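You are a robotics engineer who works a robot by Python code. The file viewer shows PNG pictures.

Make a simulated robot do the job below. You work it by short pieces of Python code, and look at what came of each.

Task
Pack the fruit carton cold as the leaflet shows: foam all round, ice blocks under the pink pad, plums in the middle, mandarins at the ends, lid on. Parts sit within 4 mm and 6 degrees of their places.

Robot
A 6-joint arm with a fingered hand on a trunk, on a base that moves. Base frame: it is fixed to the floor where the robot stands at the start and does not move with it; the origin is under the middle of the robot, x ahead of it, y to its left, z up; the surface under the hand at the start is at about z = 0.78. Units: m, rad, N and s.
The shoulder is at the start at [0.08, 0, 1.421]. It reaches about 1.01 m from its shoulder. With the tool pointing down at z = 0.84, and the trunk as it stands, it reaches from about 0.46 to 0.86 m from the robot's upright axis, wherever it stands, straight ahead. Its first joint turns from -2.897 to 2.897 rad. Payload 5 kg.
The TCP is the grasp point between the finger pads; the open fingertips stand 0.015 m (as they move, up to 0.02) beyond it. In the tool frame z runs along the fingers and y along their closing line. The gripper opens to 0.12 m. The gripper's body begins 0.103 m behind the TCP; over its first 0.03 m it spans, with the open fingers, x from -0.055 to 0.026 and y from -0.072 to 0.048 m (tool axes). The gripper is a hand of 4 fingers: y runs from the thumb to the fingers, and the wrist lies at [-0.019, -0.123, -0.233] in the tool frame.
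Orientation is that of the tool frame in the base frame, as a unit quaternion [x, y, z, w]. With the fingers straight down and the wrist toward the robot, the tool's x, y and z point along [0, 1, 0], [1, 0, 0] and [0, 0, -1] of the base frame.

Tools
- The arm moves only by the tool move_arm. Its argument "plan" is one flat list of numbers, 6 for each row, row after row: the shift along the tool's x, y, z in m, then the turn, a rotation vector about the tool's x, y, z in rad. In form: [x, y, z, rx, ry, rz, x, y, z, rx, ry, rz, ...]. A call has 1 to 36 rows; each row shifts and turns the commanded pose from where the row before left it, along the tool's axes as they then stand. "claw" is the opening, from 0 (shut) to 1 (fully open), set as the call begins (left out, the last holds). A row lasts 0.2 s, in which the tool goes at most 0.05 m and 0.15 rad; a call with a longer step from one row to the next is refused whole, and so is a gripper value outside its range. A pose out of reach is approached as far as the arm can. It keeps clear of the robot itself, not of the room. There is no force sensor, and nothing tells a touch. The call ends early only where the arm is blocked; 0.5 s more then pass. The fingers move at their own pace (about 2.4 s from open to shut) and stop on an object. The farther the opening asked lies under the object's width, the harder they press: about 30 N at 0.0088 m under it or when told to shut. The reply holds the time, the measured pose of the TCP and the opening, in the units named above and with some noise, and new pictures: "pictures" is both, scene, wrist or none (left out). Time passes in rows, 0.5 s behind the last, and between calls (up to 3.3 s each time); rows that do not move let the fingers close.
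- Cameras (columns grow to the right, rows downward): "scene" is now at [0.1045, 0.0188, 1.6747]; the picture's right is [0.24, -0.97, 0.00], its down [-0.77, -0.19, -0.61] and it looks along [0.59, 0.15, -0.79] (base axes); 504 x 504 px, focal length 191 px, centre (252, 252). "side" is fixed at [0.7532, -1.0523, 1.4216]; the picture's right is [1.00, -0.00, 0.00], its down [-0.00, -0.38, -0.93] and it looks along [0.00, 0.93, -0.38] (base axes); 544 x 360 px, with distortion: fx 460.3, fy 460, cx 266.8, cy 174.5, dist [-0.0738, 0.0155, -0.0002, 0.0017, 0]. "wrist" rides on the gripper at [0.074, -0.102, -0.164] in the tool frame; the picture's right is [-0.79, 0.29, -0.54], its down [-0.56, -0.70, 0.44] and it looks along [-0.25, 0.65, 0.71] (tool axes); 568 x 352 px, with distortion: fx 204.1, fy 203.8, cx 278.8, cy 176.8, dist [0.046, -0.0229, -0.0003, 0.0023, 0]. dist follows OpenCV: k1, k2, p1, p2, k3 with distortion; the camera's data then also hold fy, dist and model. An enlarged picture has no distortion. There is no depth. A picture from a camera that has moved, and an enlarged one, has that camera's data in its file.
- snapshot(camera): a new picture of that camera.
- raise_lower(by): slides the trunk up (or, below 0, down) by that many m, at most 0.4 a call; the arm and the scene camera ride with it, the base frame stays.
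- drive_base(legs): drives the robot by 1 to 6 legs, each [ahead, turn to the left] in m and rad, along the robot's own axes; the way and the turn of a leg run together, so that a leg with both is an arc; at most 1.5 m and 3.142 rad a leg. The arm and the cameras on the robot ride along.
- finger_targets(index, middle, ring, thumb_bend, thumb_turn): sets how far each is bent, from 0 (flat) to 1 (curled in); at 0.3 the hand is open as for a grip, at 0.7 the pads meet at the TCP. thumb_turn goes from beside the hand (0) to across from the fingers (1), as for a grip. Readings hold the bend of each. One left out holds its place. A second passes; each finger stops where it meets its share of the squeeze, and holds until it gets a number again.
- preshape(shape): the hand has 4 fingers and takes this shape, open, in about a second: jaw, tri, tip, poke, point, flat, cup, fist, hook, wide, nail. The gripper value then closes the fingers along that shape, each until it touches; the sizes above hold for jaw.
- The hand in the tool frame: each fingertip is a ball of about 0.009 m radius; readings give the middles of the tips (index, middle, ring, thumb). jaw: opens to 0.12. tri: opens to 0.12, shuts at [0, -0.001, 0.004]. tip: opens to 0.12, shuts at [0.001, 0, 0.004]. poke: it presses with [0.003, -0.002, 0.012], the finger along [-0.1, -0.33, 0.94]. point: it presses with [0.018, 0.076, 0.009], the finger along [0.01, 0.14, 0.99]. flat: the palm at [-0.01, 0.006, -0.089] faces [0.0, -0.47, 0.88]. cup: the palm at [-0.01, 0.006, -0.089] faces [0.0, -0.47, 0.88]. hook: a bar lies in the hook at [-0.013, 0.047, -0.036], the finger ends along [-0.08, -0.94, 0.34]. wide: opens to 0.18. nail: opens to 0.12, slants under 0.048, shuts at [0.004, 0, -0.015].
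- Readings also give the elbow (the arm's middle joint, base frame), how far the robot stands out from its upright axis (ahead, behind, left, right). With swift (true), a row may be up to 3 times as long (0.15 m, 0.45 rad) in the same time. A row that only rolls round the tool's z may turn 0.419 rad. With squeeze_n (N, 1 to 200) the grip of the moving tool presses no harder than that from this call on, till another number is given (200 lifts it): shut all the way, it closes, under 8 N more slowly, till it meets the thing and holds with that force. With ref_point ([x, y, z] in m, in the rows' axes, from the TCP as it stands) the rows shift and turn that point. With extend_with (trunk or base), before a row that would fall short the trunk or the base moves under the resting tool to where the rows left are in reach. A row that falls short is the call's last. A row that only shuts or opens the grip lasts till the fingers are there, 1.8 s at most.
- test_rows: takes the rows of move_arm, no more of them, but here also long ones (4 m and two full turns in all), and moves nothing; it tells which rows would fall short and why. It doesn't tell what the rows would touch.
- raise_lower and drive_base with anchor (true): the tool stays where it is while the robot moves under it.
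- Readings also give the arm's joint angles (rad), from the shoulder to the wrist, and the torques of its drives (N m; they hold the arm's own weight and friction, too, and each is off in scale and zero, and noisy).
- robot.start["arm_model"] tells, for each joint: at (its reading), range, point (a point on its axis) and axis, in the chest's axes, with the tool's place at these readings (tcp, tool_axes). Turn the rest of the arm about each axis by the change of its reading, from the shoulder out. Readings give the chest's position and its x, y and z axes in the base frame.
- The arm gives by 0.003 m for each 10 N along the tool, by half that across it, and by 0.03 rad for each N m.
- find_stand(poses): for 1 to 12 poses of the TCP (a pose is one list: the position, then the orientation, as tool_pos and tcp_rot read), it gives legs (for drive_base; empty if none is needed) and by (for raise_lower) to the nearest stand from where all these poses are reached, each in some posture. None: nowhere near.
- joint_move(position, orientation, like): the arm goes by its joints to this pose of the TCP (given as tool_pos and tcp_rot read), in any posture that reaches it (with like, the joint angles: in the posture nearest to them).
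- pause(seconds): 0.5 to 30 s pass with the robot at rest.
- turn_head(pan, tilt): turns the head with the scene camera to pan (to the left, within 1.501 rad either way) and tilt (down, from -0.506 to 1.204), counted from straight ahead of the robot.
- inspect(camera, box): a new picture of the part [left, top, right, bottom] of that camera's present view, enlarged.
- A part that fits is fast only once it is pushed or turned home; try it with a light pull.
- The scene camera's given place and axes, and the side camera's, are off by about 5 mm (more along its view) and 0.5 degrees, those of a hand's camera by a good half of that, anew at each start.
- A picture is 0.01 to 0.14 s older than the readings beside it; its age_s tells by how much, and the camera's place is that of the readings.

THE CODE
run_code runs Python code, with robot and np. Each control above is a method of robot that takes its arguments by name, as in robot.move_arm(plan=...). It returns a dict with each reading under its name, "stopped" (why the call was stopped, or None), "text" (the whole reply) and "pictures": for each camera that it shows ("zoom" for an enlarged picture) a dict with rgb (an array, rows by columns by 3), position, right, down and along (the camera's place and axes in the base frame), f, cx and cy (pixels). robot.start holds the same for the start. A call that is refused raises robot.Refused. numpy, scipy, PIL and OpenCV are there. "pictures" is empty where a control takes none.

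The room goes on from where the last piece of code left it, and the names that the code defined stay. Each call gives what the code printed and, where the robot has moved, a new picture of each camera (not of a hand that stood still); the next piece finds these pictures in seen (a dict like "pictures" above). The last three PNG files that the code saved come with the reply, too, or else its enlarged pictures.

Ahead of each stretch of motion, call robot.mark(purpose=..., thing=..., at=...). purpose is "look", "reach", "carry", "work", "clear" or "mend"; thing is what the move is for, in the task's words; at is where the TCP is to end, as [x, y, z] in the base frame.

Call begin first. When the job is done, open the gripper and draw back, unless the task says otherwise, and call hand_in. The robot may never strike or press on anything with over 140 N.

Request:
begin()

```text
The code runs in /workdir/runs/start0.
clock: 0.0
tool_pos: [0.7117, 0.0649, 1.054]
tcp_rot: [0.707, 0.707, 0.0, 0.0]
gripper_width: 0.1194
shape: jaw
bend: [0.3, 0.3, 0.3, 0.3, 0.97]
fingertips: [[0.0075, 0.0664, 0.0038], [-0.0131, 0.069, 0.0051], [-0.0359, 0.07, -0.0001], [0.0, -0.0689, 0.0005]]
joint angles: [-0.089, 0.515, 0.0, 1.799, -0.054, -1.67, 0.066]
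joint torques: [0.92, 22.24, -0.5, 7.22, -0.19, 1.51, 0.53]
elbow: [0.3126, 0.0182, 1.0875]
trunk travel left (down, up): [-0.7, 0.14]
robot x, y, heading: [0.0009, -0.0053, 0.001]
stands out: [0.804, 0.296, 0.338, 0.338]
chest position: [-0.0008, -0.0001, 1.4202]
chest axes: [[1.0, 0.0, -0.0001], [0.0, 1.0, 0.0], [0.0001, 0.0, 1.0]]
head pan, tilt: [0.248, 0.916]
at 0 s; pictures: scene, wrist, side
```

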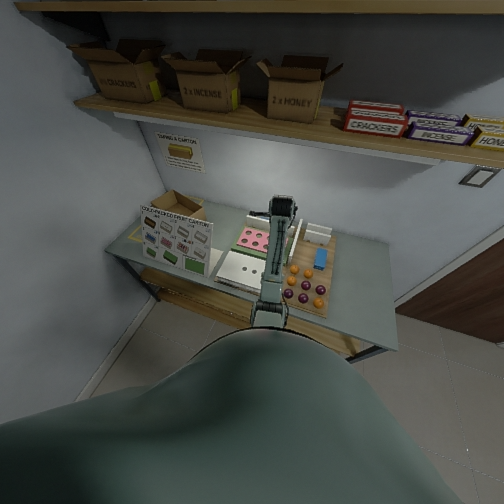

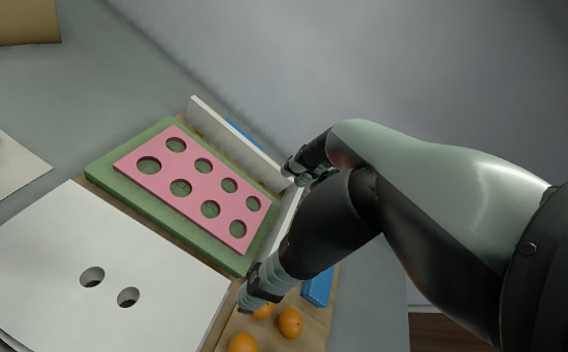

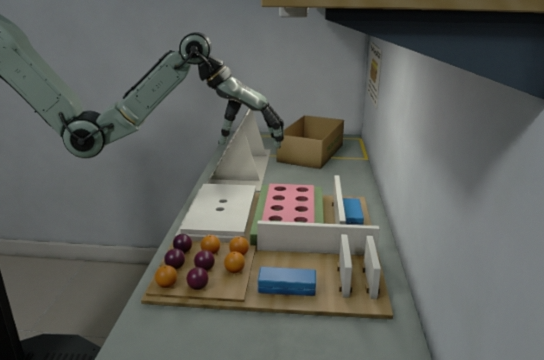

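```python
from PIL import Image
import pickle
print(robot.start.keys())
print(robot.start['arm_model'])
r=robot.inspect(camera='scene', box=[134,198,220,284]); z=r['pictures']['zoom']; print(z['rgb'].shape, {k:v for k,v in z.items() if k!='rgb'}); print(r['text'])
Image.fromarray(z['rgb']).resize((1100,1100),Image.LANCZOS).save('leaf.png')
r=robot.inspect(camera='scene', box=[205,190,345,330]); Image.fromarray(r['pictures']['zoom']['rgb']).save('parts.png')
r=robot.inspect(camera='side', box=[135,160,400,330]); Image.fromarray(r['pictures']['zoom']['rgb']).save('parts_side.png')
```

```text
dict_keys(['stopped', 'text', 'clock', 'tool_pos', 'tcp_rot', 'gripper_width', 'shape', 'bend', 'fingertips', 'joint angles', 'joint torques', 'elbow', 'trunk travel left (down, up)', 'robot x, y, heading', 'stands out', 'chest position', 'chest axes', 'head pan, tilt', 'pictures', 'arm_model'])
{'at': [-0.08936, 0.51557, 0.0, 1.79926, -0.05393, -1.67098, 0.06597], 'range': [[-2.86234, 2.86234], [-1.15192, 2.16421], [0.0, 0.0], [0.03491, 2.56563], [-2.86234, 2.86234], [-2.00713, 2.00713], [-3.00197, 3.00197]], 'point': [[0.0799, 0.0, 0.1051], [0.0799, 0.0, 0.0001], [0.1399, 0.0053, -0.1062], [0.3134, 0.0209, -0.335], [0.4192, 0.0304, -0.2898], [0.5885, 0.0455, -0.1333], [0.6306, 0.0455, -0.1892]], 'axis': [[0.0001, 0.0, -1.0], [0.0892, -0.996, 0.0], [0.0, 0.0, 0.0], [0.0892, -0.996, 0.0], [0.7327, 0.0656, 0.6774], [0.0527, -0.9978, 0.0396], [0.6018, 0.0001, -0.7986]], 'slides': [False, False, False, False, False, False, False], 'tcp': [0.7114, 0.065, -0.3662], 'tool_axes': [[0.0, 1.0, 0.0001], [1.0, 0.0, 0.0], [0.0, 0.0001, -1.0]]}
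(504, 504, 3) {'position': array([0.1045, 0.0188, 1.6747]), 'right': array([ 0.2448, -0.9696,  0.    ]), 'down': array([-0.7697, -0.1944, -0.608 ]), 'along': array([ 0.5895,  0.1489, -0.7939]), 'f': 1121.2, 'cx': 691.5, 'cy': 316.5, 'age_s': 0.03}
5.86 times; it has an f, cx and cy of its own
at 0 s; pictures: leaf.png, parts.png, parts_side.png
```

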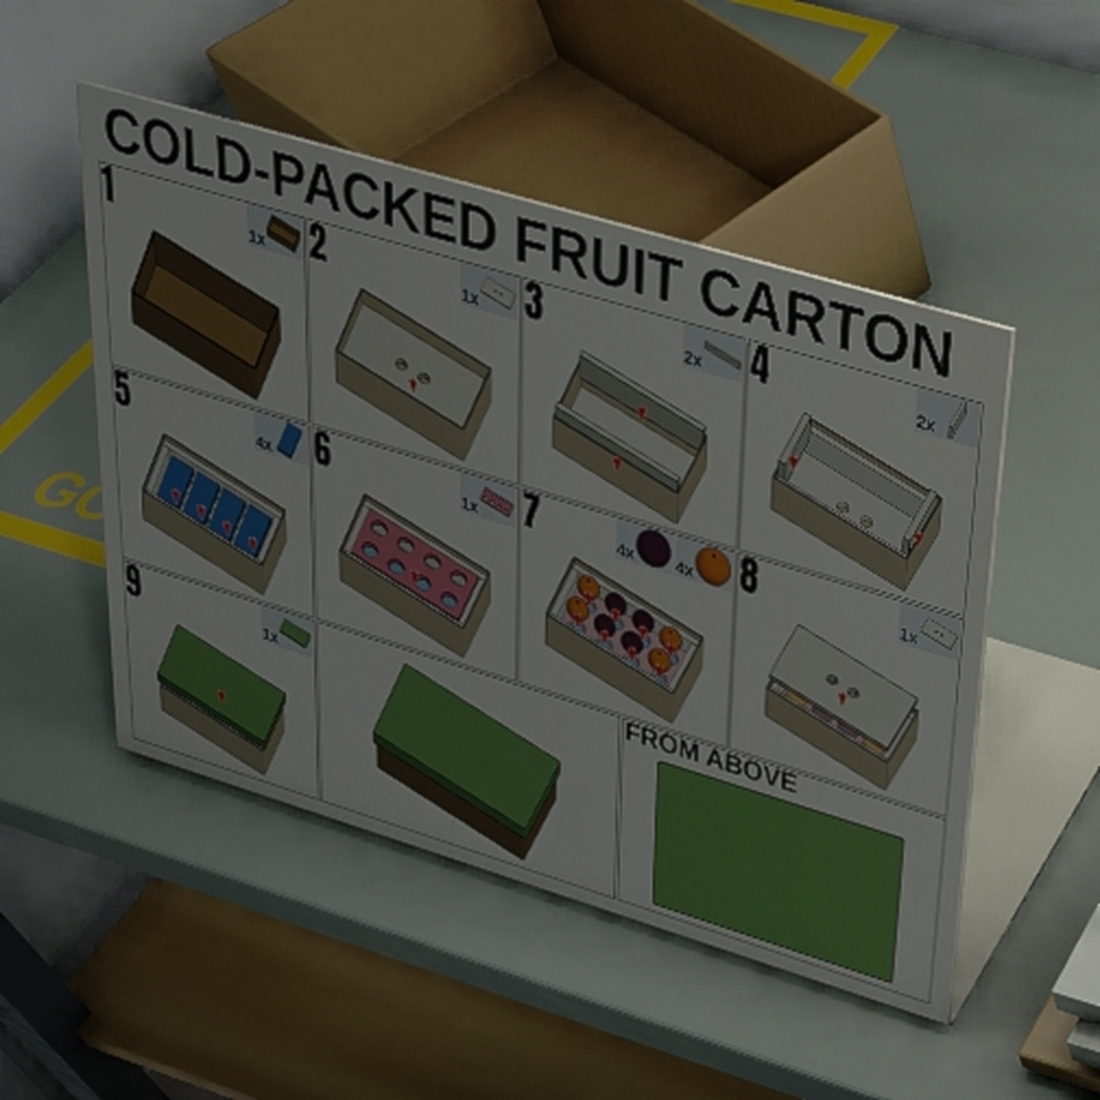

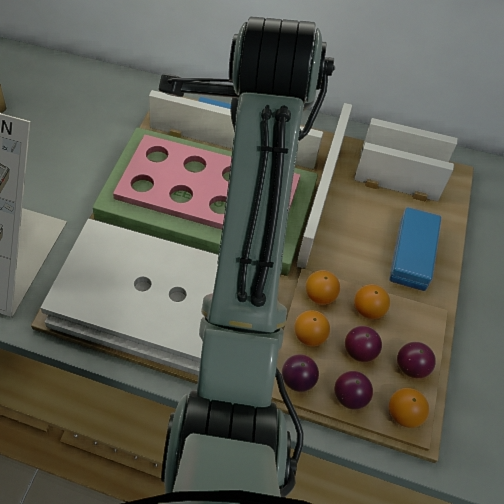

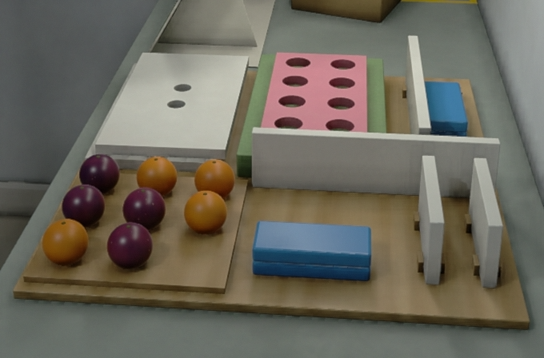

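```python
import cv2
from PIL import ImageDraw
def zoom(cam, box, name=None, scale=1, gain=1.0):
    r=robot.inspect(camera=cam, box=[float(b) for b in box]); z=r['pictures']['zoom']
    if name:
        a=np.clip(z['rgb'].astype(float)*gain,0,255).astype(np.uint8)
        im=Image.fromarray(a)
        if scale!=1: im=im.resize((int(im.width*scale),int(im.height*scale)),Image.BICUBIC)
        im.save(name)
    return z
ims=[]
for i in range(4):
    z=zoom('scene',[134,198,220,284]); ims.append(z['rgb'].astype(float))
m=np.mean(ims,0)
s=504/1100
src=np.float32([[78,84],[1015,327],[950,1020],[117,746]])*s
dst=np.float32([[0,0],[1600,0],[1600,1200],[0,1200]])
H=cv2.getPerspectiveTransform(src,dst)
o=cv2.warpPerspective(np.clip(m*2.1,0,255).astype(np.uint8),H,(1600,1200),flags=cv2.INTER_CUBIC)
Image.fromarray(o).save('leaf.png')
z=zoom('side',[250,90,400,190],'carton_side.png',2,1.2)
z=zoom('scene',[130,170,220,260],'carton_scene.png',2,1.3)
```

```text
at 0 s; pictures: leaf.png, carton_side.png, carton_scene.png
```

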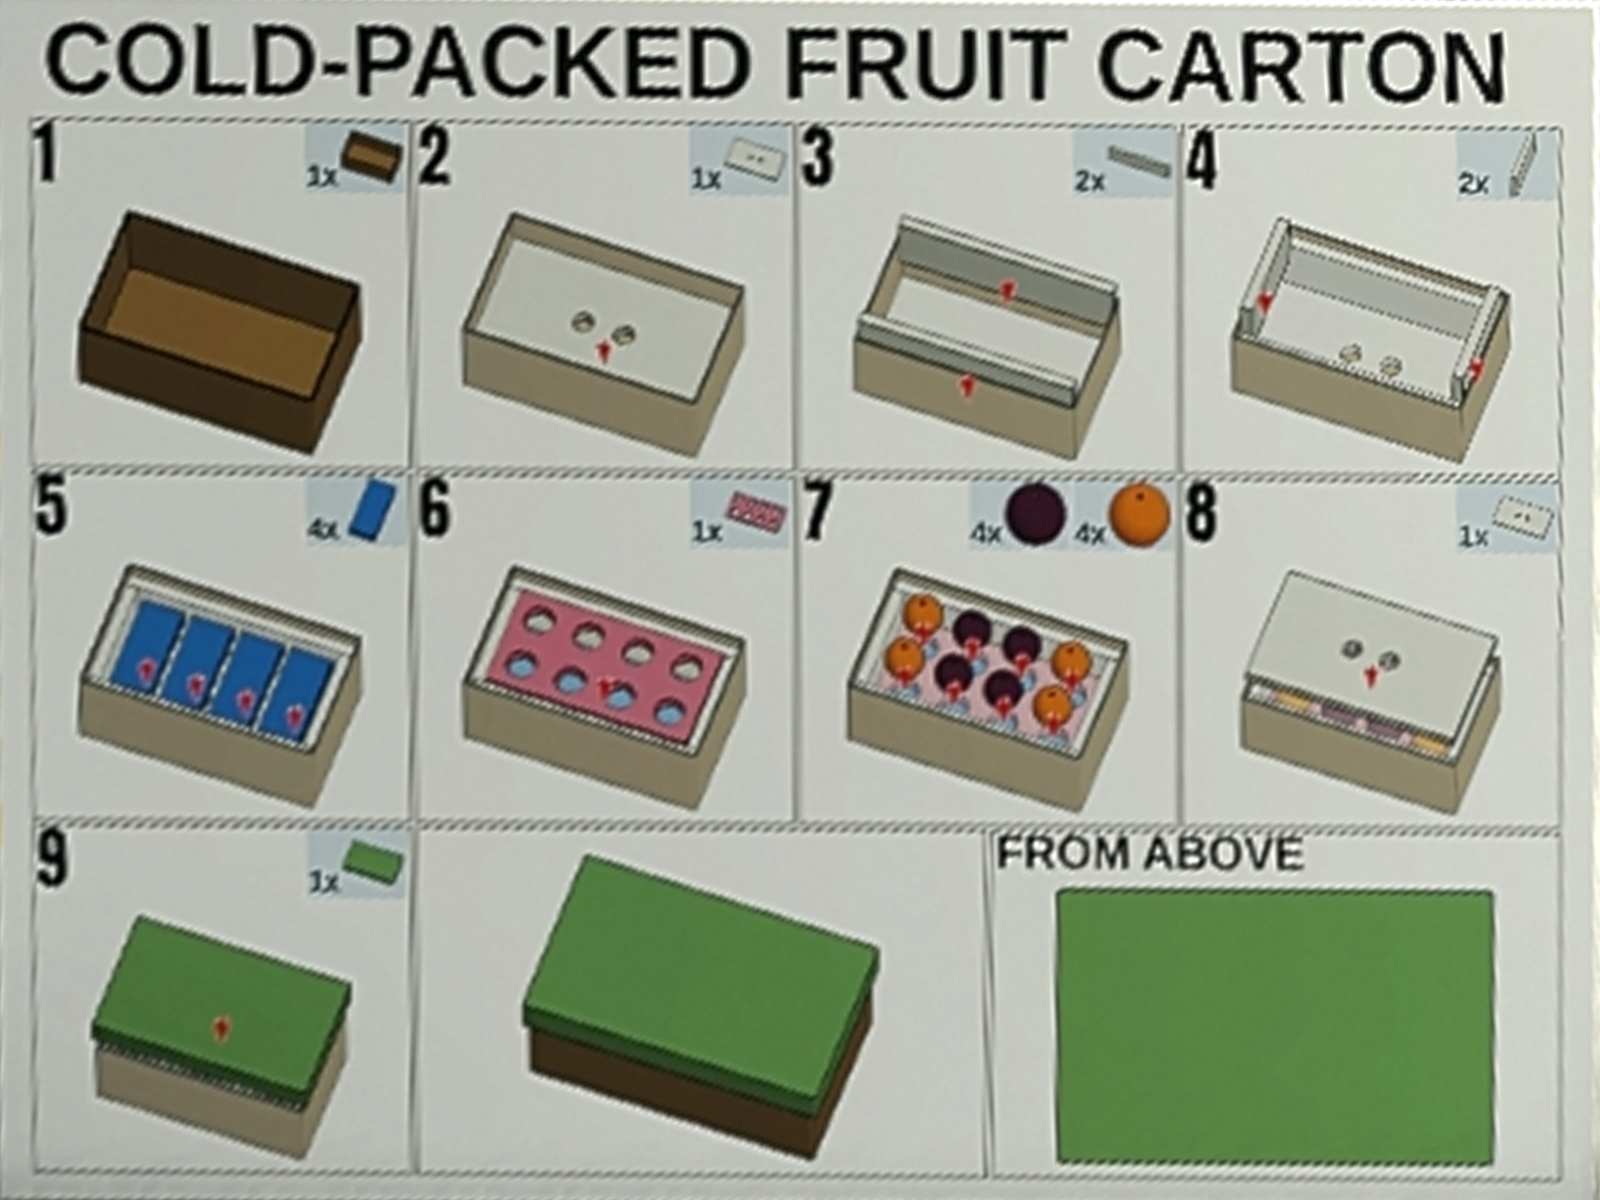

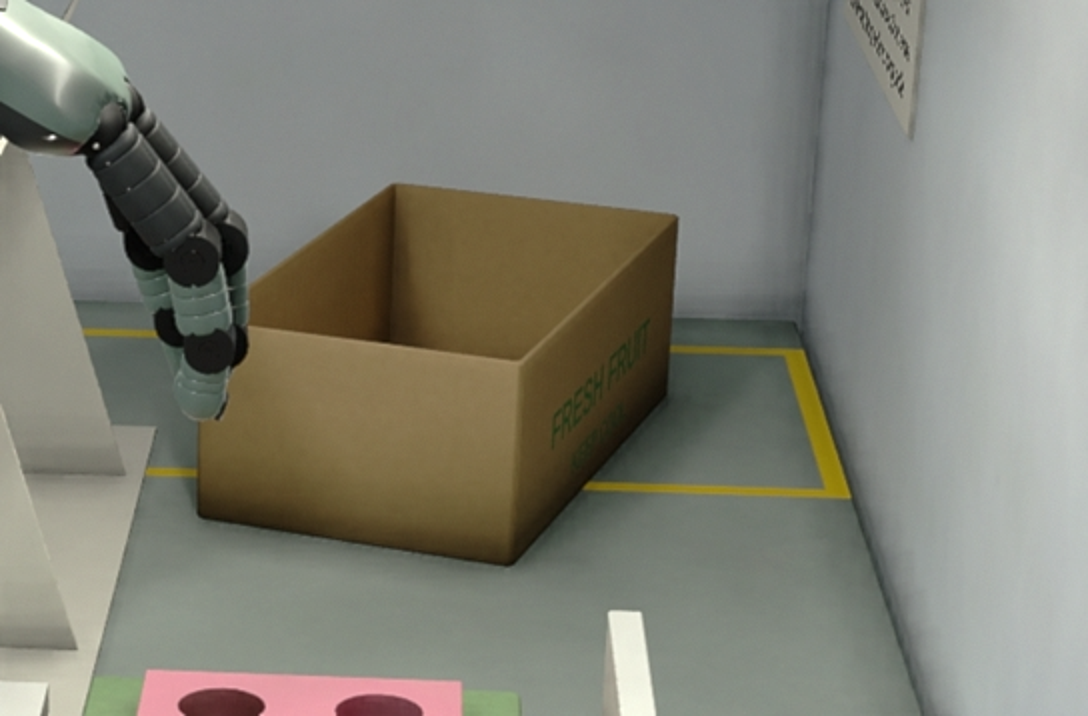

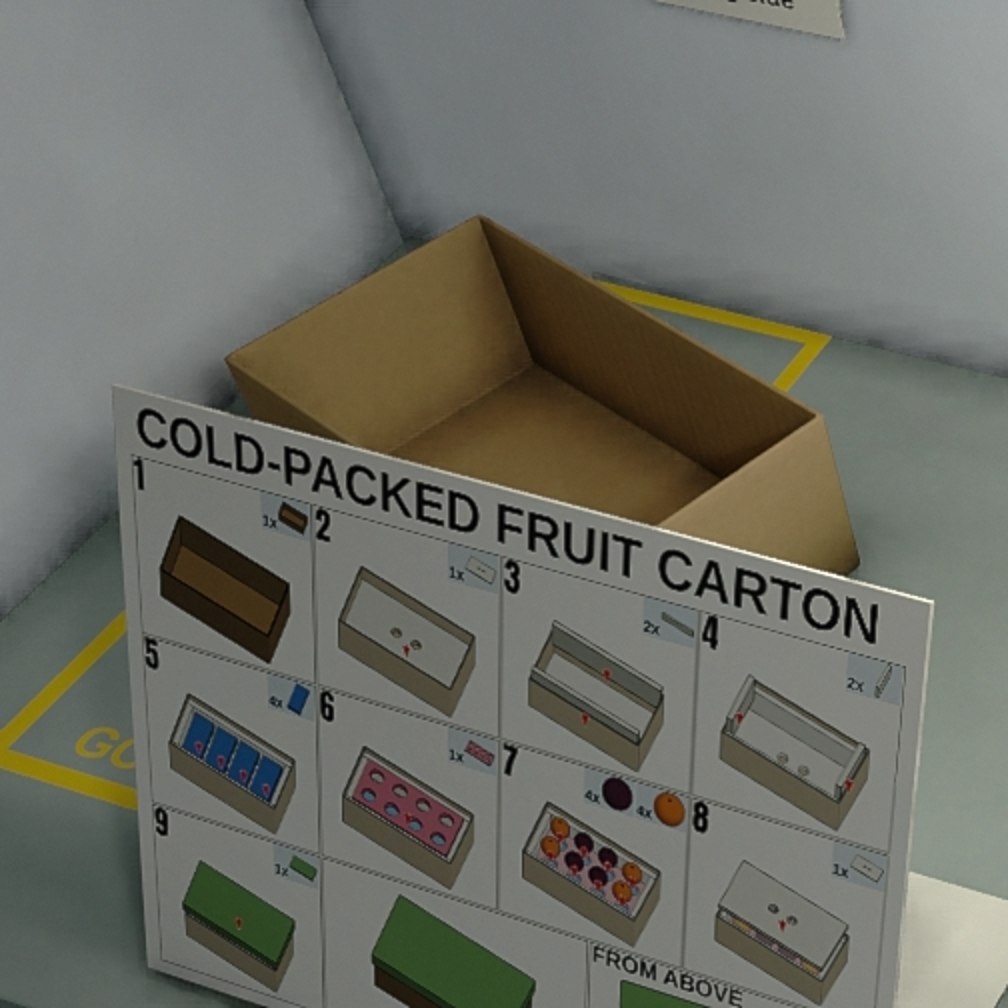

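```python
from scipy.spatial.transform import Rotation as Rot
from scipy.optimize import least_squares
import copy
def ray(c,u,v):
    d=c['along']+c['right']*(u-c['cx'])/c['f']+c['down']*(v-c['cy'])/c.get('fy',c['f'])
    return np.array(c['position']), d/np.linalg.norm(d)
def proj(c,p):
    q=np.array(p)-c['position']
    w=q@c['along']
    return np.stack([c['cx']+c['f']*(q@c['right'])/w, c['cy']+c.get('fy',c['f'])*(q@c['down'])/w],-1)
def onz(c,u,v,z):
    o,d=ray(c,u,v); return o+d*(z-o[2])/d[2]
def tri(*obs):
    A=np.zeros((3,3));b=np.zeros(3)
    for c,u,v in obs:
        o,d=ray(c,u,v); M=np.eye(3)-np.outer(d,d); A+=M;b+=M@o
    p=np.linalg.solve(A,b)
    e=[np.linalg.norm(np.cross(p-ray(*x)[0],ray(*x)[1])) for x in obs]
    return p,np.array(e)
def mosaic(cam,box,nx=2,ny=2,navg=1):
    # tiles zoomed views, merged into one undistorted virtual camera
    l,t,r_,b=box; zs=[]
    W=(r_-l)/nx;Hh=(b-t)/ny
    for j in range(ny):
        for i in range(nx):
            bx=[l+i*W-2,t+j*Hh-2,l+(i+1)*W+2,t+(j+1)*Hh+2]
            lim={'scene':(504,504),'side':(544,360),'wrist':(568,352)}[cam]
            bx=[max(0,bx[0]),max(0,bx[1]),min(lim[0],bx[2]),min(lim[1],bx[3])]
            acc=[zoom(cam,bx) for k in range(navg)]
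            z=dict(acc[0]); z['rgb']=np.mean([a['rgb'] for a in acc],0); zs.append(z)
    f=min(z['f'] for z in zs)
    ext=np.array([[(-z['cx'])/z['f'],(-z['cy'])/z['f'],(z['rgb'].shape[1]-1-z['cx'])/z['f'],(z['rgb'].shape[0]-1-z['cy'])/z['f']] for z in zs])
    x0,y0,x1,y1=ext[:,0].min(),ext[:,1].min(),ext[:,2].max(),ext[:,3].max()
    w,h=int((x1-x0)*f),int((y1-y0)*f)
    out=np.zeros((h,w,3));wt=np.zeros((h,w))
    U,V=np.meshgrid(np.arange(w)/f+x0,np.arange(h)/f+y0)
    for z in zs:
        mu=(U*z['f']+z['cx']).astype(np.float32);mv=(V*z['f']+z['cy']).astype(np.float32)
        hh,ww=z['rgb'].shape[:2]
        k=np.clip(np.minimum(np.minimum(mu,ww-1-mu),np.minimum(mv,hh-1-mv))+0.01,0,None)
        out+=cv2.remap(z['rgb'].astype(np.float32),mu,mv,cv2.INTER_CUBIC,borderMode=cv2.BORDER_REPLICATE)*k[...,None];wt+=k
    out/=np.maximum(wt,1e-6)[...,None]
    c={k:zs[0][k] for k in ['position','right','down','along']}
    c.update(f=f,cx=-x0*f,cy=-y0*f,rgb=np.clip(out,0,255).astype(np.uint8))
    return c
def show(c,name,gain=1.0,crop=None,scale=1,pts=None,lines=None,grid=0,gamma=1.0):
    a=(np.clip(c['rgb'].astype(float)*gain/255,0,1)**gamma*255).astype(np.uint8)
    im=Image.fromarray(a)
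    if crop is None: crop=[0,0,im.width,im.height]
    crop=[int(x) for x in crop]
    im=im.crop(crop)
    if scale!=1: im=im.resize((int(im.width*scale),int(im.height*scale)),Image.BICUBIC)
    d=ImageDraw.Draw(im)
    T=lambda p:((p[0]-crop[0]+.5)*scale-.5,(p[1]-crop[1]+.5)*scale-.5)
    if grid:
        for x in range((crop[0]//grid+1)*grid,crop[2],grid):
            X=T((x,0))[0]; d.line([(X,0),(X,8)],fill=(255,255,0)); d.text((X+2,8),str(x),fill=(255,255,0))
            for y in range((crop[1]//grid+1)*grid,crop[3],grid):
                Y=T((0,y))[1]; d.line([(X-2,Y),(X+2,Y)],fill=(0,255,255));d.line([(X,Y-2),(X,Y+2)],fill=(0,255,255))
        for y in range((crop[1]//grid+1)*grid,crop[3],grid):
            Y=T((0,y))[1]; d.line([(0,Y),(8,Y)],fill=(255,255,0)); d.text((10,Y-4),str(y),fill=(255,255,0))
    if pts is not None:
        for p in pts:
            X,Y=T(proj(c,p) if len(p)==3 else p); d.ellipse([X-3,Y-3,X+3,Y+3],outline=(255,0,0))
    if lines is not None:
        for L in lines:
            if all((np.array(p)-c['position'])@c['along']>0.01 for p in L):
                d.line([T(proj(c,p)) for p in L],fill=(255,0,0),width=1)
    im.save(name)
S0=mosaic('scene',[205,200,345,325],2,2,2); show(S0,'s0.png',1.4,scale=1.5,grid=100)
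D0=mosaic('side',[135,165,405,325],3,3,2); show(D0,'d0.png',1.1,grid=100)
W0=mosaic('wrist',[0,0,400,352],3,3,1); show(W0,'w0.png',1.2,grid=100)
for c in (S0,D0,W0): print(c['rgb'].shape,{k:v for k,v in c.items() if k!='rgb'})
```

```text
(928, 979, 3) {'position': array([0.1045, 0.0188, 1.6747]), 'right': array([ 0.2448, -0.9696,  0.    ]), 'down': array([-0.7697, -0.1944, -0.608 ]), 'along': array([ 0.5895,  0.1489, -0.7939]), 'f': 1303.0, 'cx': np.float64(333.7), 'cy': np.float64(393.3)}
(966, 1573, 3) {'position': array([ 0.7532, -1.0523,  1.4216]), 'right': array([ 1.    , -0.0035,  0.    ]), 'down': array([-0.0013, -0.3795, -0.9252]), 'along': array([ 0.0032,  0.9252, -0.3795]), 'f': 2607.2, 'cx': np.float64(770.5), 'cy': np.float64(79.3030758714969)}
(981, 1232, 3) {'position': array([0.6108, 0.1365, 1.2172]), 'right': array([ 0.289 , -0.7891,  0.5419]), 'down': array([-0.7016, -0.5598, -0.441 ]), 'along': array([ 0.6513, -0.2528, -0.7154]), 'f': 513.7, 'cx': np.float64(852.4), 'cy': np.float64(493.1)}
at 0 s; pictures: s0.png, d0.png, w0.png
```

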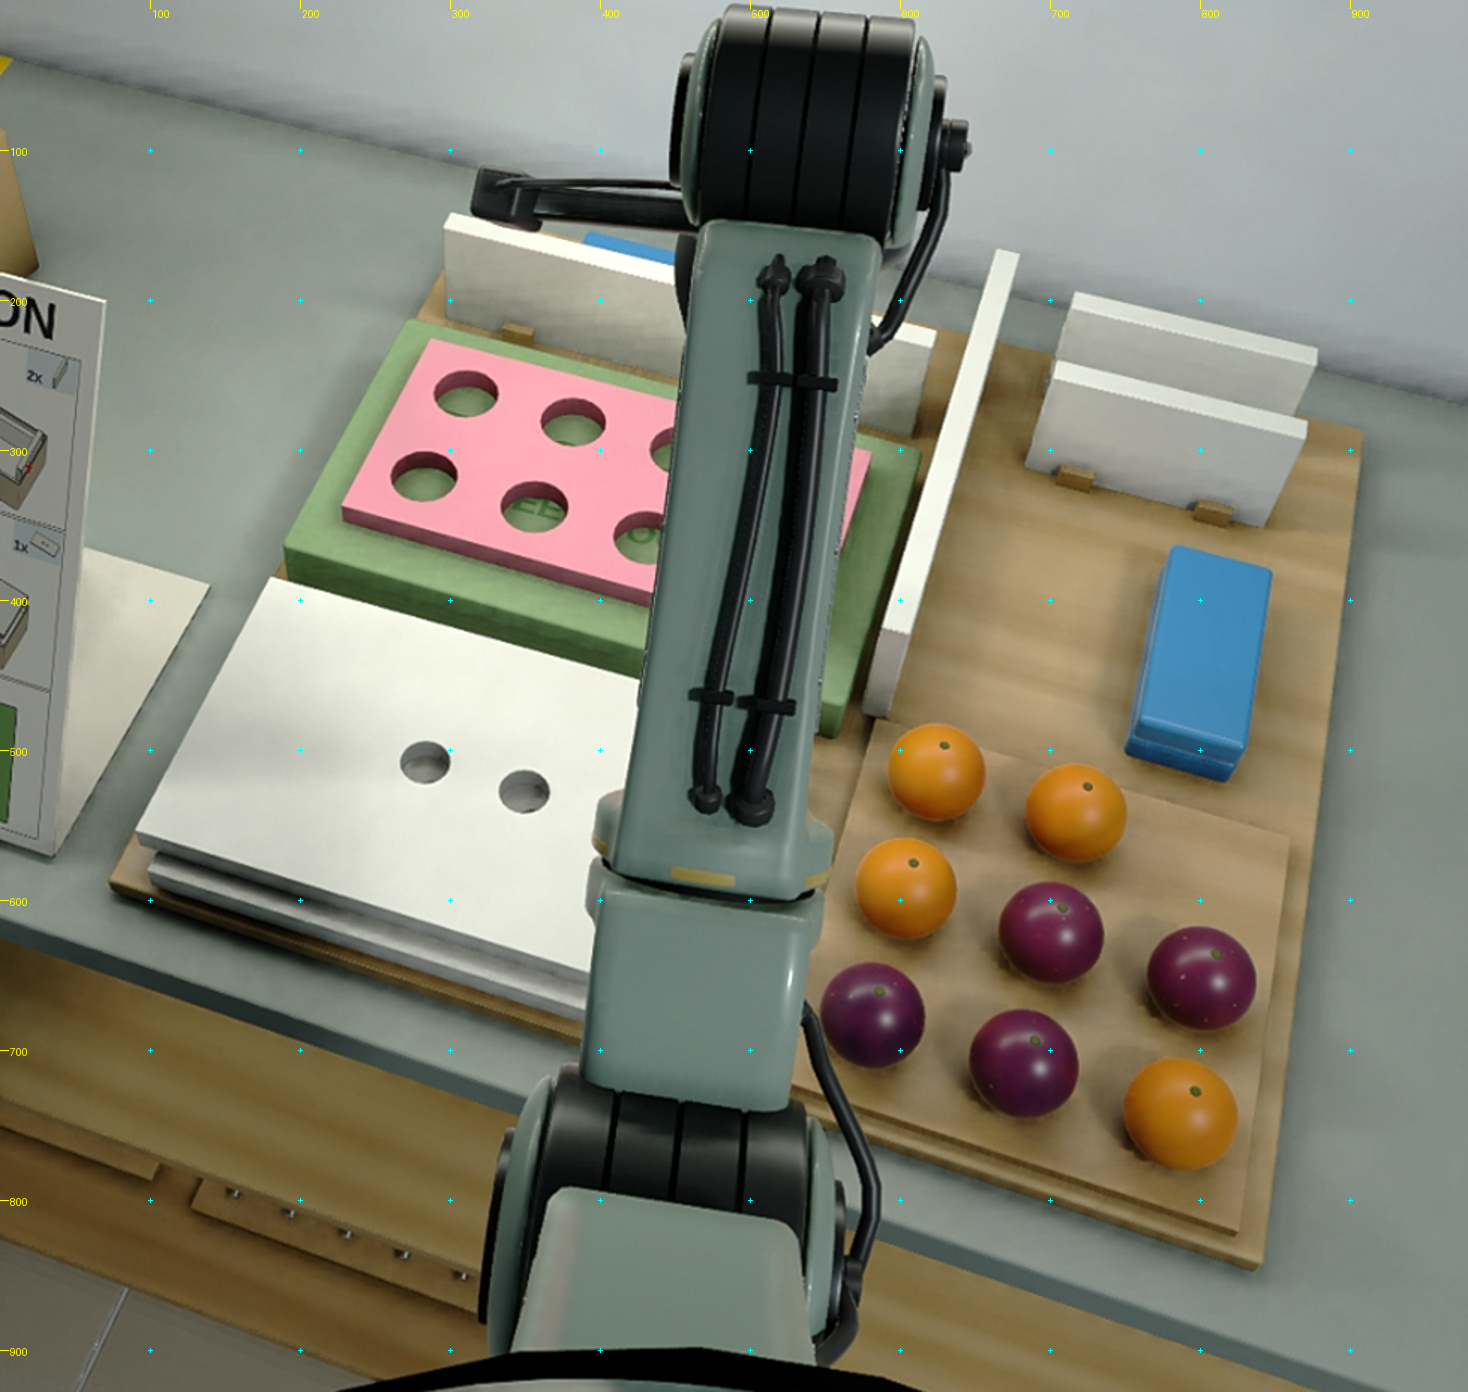

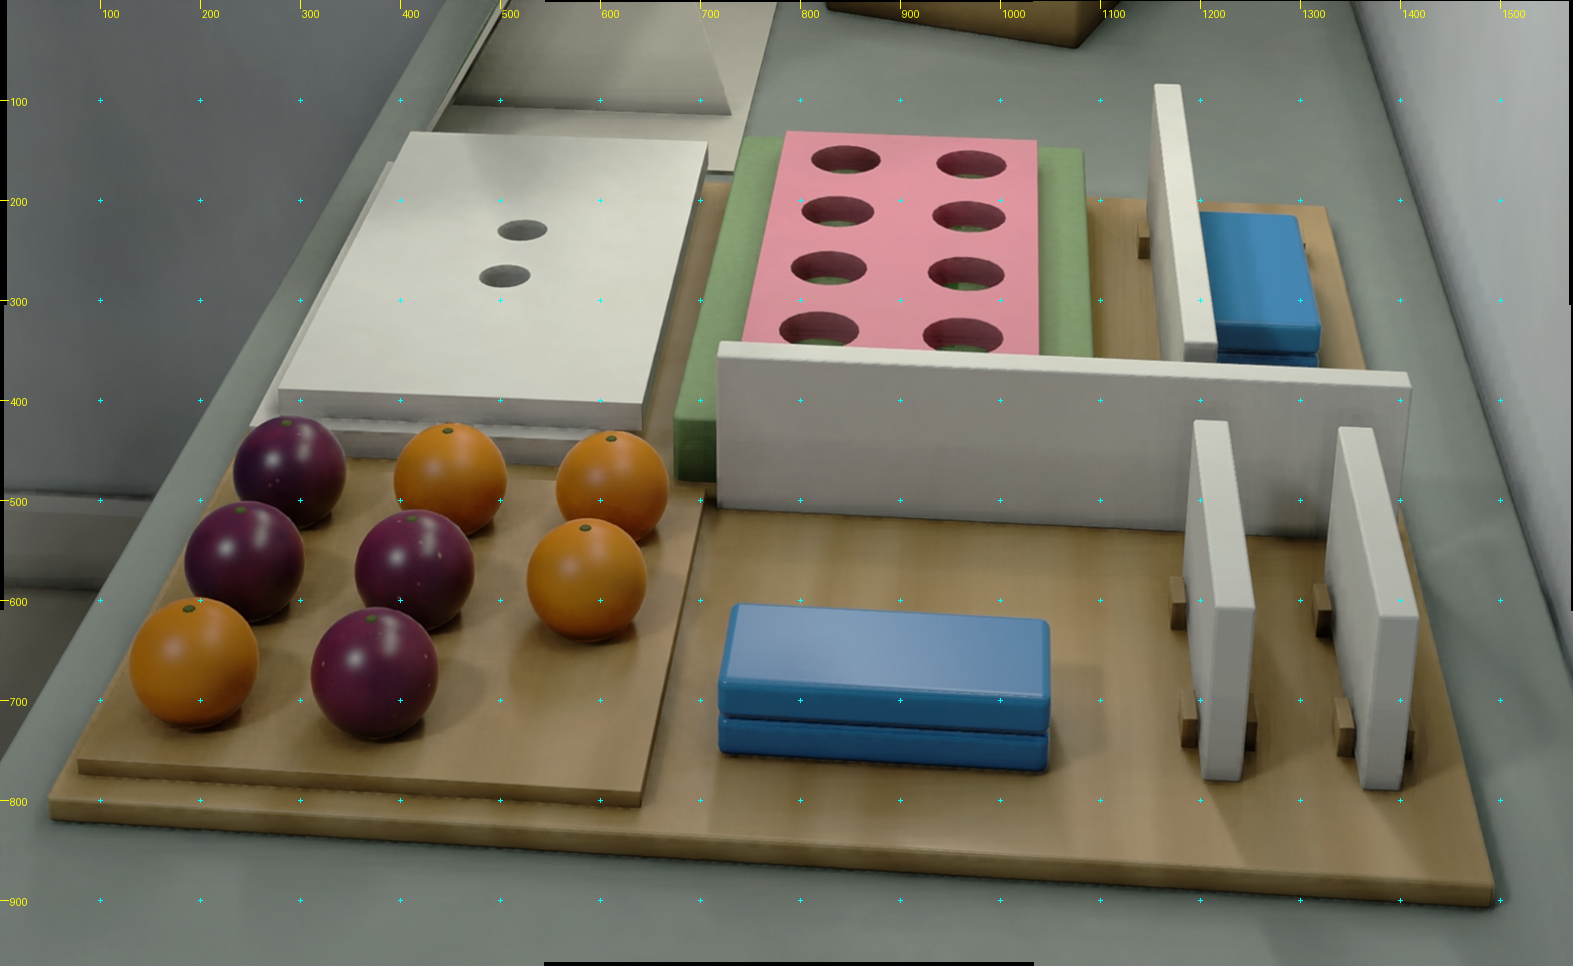

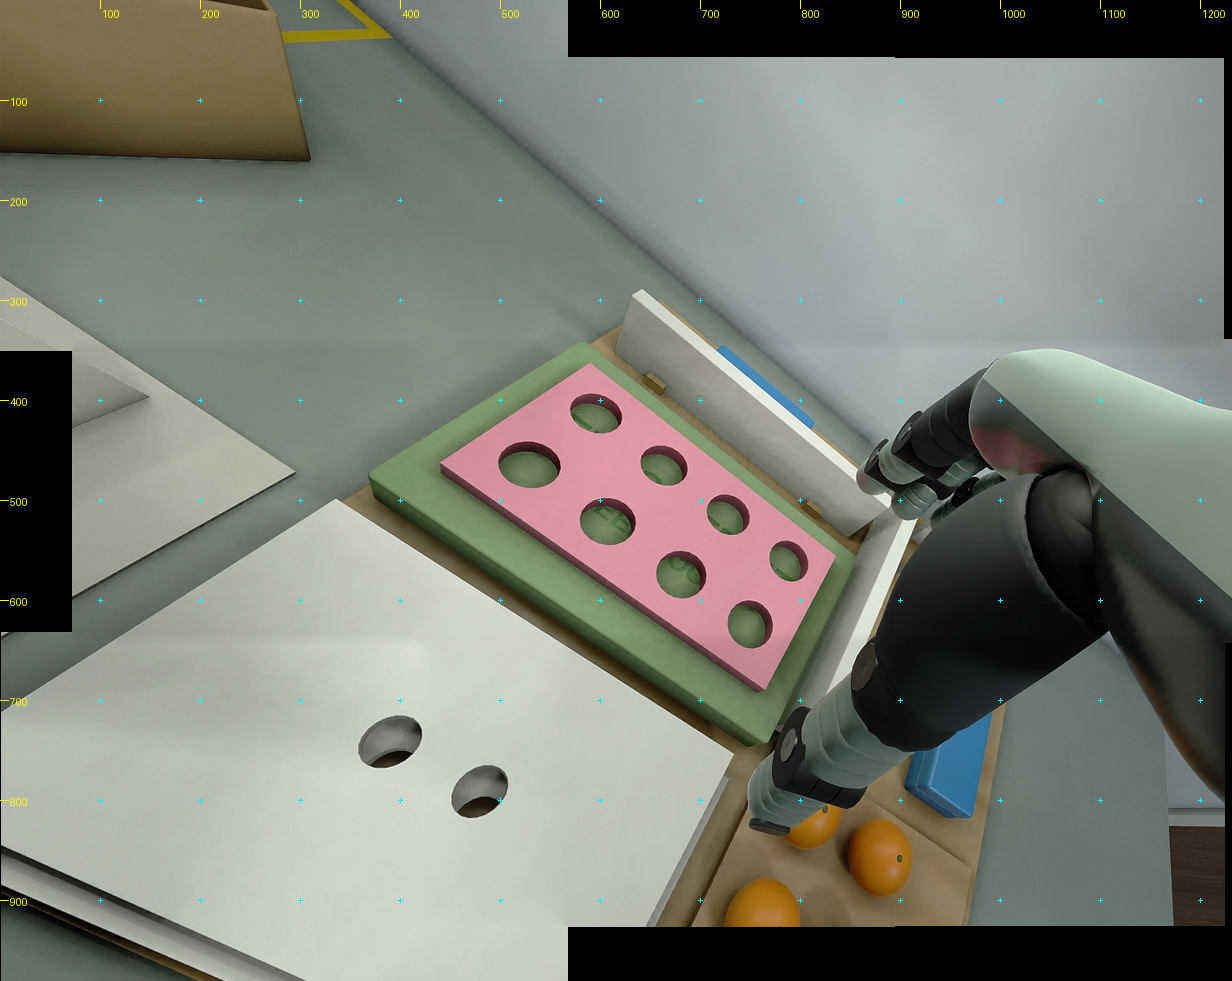

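```python
sd=lambda u,v:((u+.5)/1.5-.5,(v+.5)/1.5-.5)
OBS={
'pad_fl':{'S':sd(430,339),'D':(1037,141),'W':(590,363)},
'pad_nl':{'S':sd(342,506),'D':(786,131),'W':(441,464)},
'pad_fr':{'S':sd(871,451),'W':(836,556)},
'h_n1':{'S':sd(424,476),'D':(846,159),'W':(529,464)},
'h_f1':{'S':sd(466,393),'D':(971,164),'W':(596,413)},
'h_n2':{'S':sd(534,506),'D':(838,211),'W':(607,521)},
'h_f2':{'S':sd(573,421),'D':(969,216),'W':(664,465)},
'h_n3':{'D':(829,268),'W':(681,574)},
'h_f3':{'D':(966,273),'W':(728,514)},
'h_n4':{'D':(819,330),'W':(750,624)},
'h_f4':{'D':(963,337),'W':(789,561)},
'fo_fl':{'S':sd(271,577),'D':(708,142),'W':(336,499)},
'fo_nl':{'S':sd(136,830),'D':(410,132)},
'fo_fr':{'D':(643,404),'W':(734,754)},
'fo_h1':{'S':sd(425,762),'D':(522,230),'W':(390,741)},
'fo_h2':{'S':sd(524,791),'D':(504,276),'W':(480,791)},
'L1_nl':{'S':sd(444,229),'D':(1155,84),'W':(632,295)},
'L1_fl':{'S':sd(451,213),'D':(1180,85),'W':(642,289)},
'L1_fr':{'S':sd(937,330),'D':(1217,344)},
'L2_nl':{'S':sd(883,628),'D':(720,341)},
'L2_nr':{'S':sd(908,634),'D':(717,356)},
'L2_fl':{'S':sd(999,250),'D':(1407,372)},
'L2_fr':{'S':sd(1019,254),'D':(1411,387)},
'E1_nl':{'S':sd(1053,377),'D':(1194,420)},
'E1_fl':{'S':sd(1058,361),'D':(1227,421)},
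'E1_nr':{'S':sd(1305,438),'D':(1215,607)},
'E1_fr':{'S':sd(1307,422),'D':(1254,608)},
'E1_nrb':{'S':sd(1266,526),'D':(1203,779)},
'E2_nl':{'S':sd(1071,308),'D':(1339,427)},
'E2_fl':{'S':sd(1076,292),'D':(1372,428)},
'E2_nr':{'S':sd(1315,364),'D':(1379,615)},
'E2_fr':{'S':sd(1317,349),'D':(1418,616)},
'st1':{'S':sd(944,745),'D':(611,439),'W':(825,809)},
'st2':{'S':sd(1088,787),'D':(585,528),'W':(899,859)},
'st3':{'S':sd(913,863),'D':(448,431)},
'st4':{'S':sd(1063,908),'D':(412,519)},
'st5':{'S':sd(1216,954),'D':(371,618)},
'st6':{'S':sd(879,991),'D':(287,423)},
'st7':{'S':sd(1035,1041),'D':(241,510)},
'st8':{'S':sd(1195,1092),'D':(189,609)},
'brd_nr':{'S':sd(1259,1264),'D':(49,797)},
'brd_fr':{'S':sd(1362,429),'D':(1494,885)},
'tray_nr':{'S':sd(1239,1224),'D':(78,759)},
'tray_fr':{'S':sd(1289,836),'D':(641,793)},
'stand':{'S':sd(210,586),'D':(734,170),'W':(296,472)},
'cart_b':{'S':sd(38,269),'D':(1076,48),'W':(311,160)},
}
CAM={'S':S0,'D':D0,'W':W0}
for k,o in OBS.items():
    p,e=tri(*[(CAM[c],*uv) for c,uv in o.items()]); print(k,p.round(4),(e*1000).round(1))
```

```text
pad_fl [0.9016 0.2626 0.8415] [4.4 4.6 1.5]
pad_nl [0.7635 0.2751 0.8425] [4.4 4.4 1.8]
pad_fr [ 0.8773 -0.0053  0.8374] [1.8 1.8]
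h_n1 [0.7956 0.2375 0.8425] [4.2 4.3 0.9]
h_f1 [0.8629 0.2307 0.8424] [4.  4.3 0.9]
h_n2 [0.7894 0.1724 0.8422] [4.  4.2 0.7]
h_f2 [0.8569 0.1655 0.8423] [4.  4.3 0.7]
h_n3 [0.7845 0.1068 0.8442] [1.9 1.9]
h_f3 [0.8518 0.1003 0.8442] [2.1 2.1]
h_n4 [0.7782 0.0417 0.8441] [1.8 1.8]
h_f4 [0.8456 0.0346 0.8436] [2.1 2.1]
fo_fl [0.7198 0.3043 0.8233] [4.3 4.  1.7]
fo_nl [0.5483 0.3204 0.8239] [3.4 3.4]
fo_fr [0.6965 0.0058 0.8251] [1.5 1.5]
fo_h1 [0.6241 0.1897 0.8235] [4.2 3.5 1.7]
fo_h2 [0.6195 0.136  0.8236] [4.2 3.3 1.7]
L1_nl [0.9659 0.2714 0.8712] [4.9 5.2 0.7]
L1_fl [0.9798 0.2705 0.8713] [4.3 4.8 1.1]
L1_fr [ 0.9523 -0.0273  0.8706] [4.1 4.1]
L2_nl [ 0.7309 -0.0243  0.8709] [4.5 4.5]
L2_nr [ 0.73   -0.0373  0.8707] [4.1 4.1]
L2_fl [ 1.0297 -0.0557  0.8711] [4.9 4.9]
L2_fr [ 1.0289 -0.0677  0.8707] [4.5 4.5]
E1_nl [ 0.9313 -0.0952  0.8707] [4.4 4.4]
E1_fl [ 0.9447 -0.097   0.871 ] [4.7 4.7]
E1_nr [ 0.9178 -0.2338  0.871 ] [4.2 4.2]
E1_fr [ 0.9317 -0.2349  0.8707] [4.9 4.9]
E1_nrb [ 0.9178 -0.2356  0.795 ] [4.3 4.3]
E2_nl [ 0.9909 -0.1012  0.8703] [4.8 4.8]
E2_fl [ 1.0043 -0.1031  0.8709] [4.7 4.7]
E2_nr [ 0.9776 -0.2393  0.871 ] [4.2 4.2]
E2_fr [ 0.9913 -0.2405  0.8707] [4.8 4.8]
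st1 [ 0.6847 -0.0657  0.8458] [4.4 3.6 1.1]
st2 [ 0.6775 -0.1373  0.8455] [4.5 4.  0.7]
st3 [ 0.6125 -0.0579  0.8454] [4. 4.]
st4 [ 0.6056 -0.13    0.8456] [4.1 4.1]
st5 [ 0.5985 -0.2012  0.8457] [4.1 4.1]
st6 [ 0.541  -0.0507  0.8456] [4. 4.]
st7 [ 0.5338 -0.1226  0.8457] [4.2 4.2]
st8 [ 0.5267 -0.194   0.8453] [4.1 4.1]
brd_nr [ 0.4776 -0.2386  0.7911] [4.3 4.3]
brd_fr [ 1.0143 -0.2925  0.7913] [4.4 4.4]
tray_nr [ 0.4884 -0.2273  0.8009] [2.8 2.8]
tray_fr [ 0.7039 -0.2483  0.7993] [4.1 4.1]
stand [0.7334 0.3491 0.7849] [5.1 4.9 2.3]
cart_b [0.958  0.548  0.7825] [5.5 5.1 2.4]
at 0 s; pictures: none, as the robot has not moved
```

```python
S1=mosaic('scene',[95,165,245,315],2,2,2); show(S1,'s1.png',1.6,scale=1.3,grid=100)
D1=mosaic('side',[195,90,385,215],2,2,2); show(D1,'d1.png',1.1,scale=1.3,grid=100)
S2=mosaic('scene',[0,0,504,504],3,3,1); show(S2,'s2.png',1.6,grid=100)
for c in (S1,D1,S2): print(c['rgb'].shape,c['f'],c['cx'],c['cy'])
```

```text
(981, 981, 3) 1220.6 1014.4 567.8
(692, 1052, 3) 2459.8 401.95418052063906 465.4
(1475, 1475, 3) 560.6 738.4066643159379 738.4066643159379
at 0 s; pictures: s1.png, d1.png, s2.png
```

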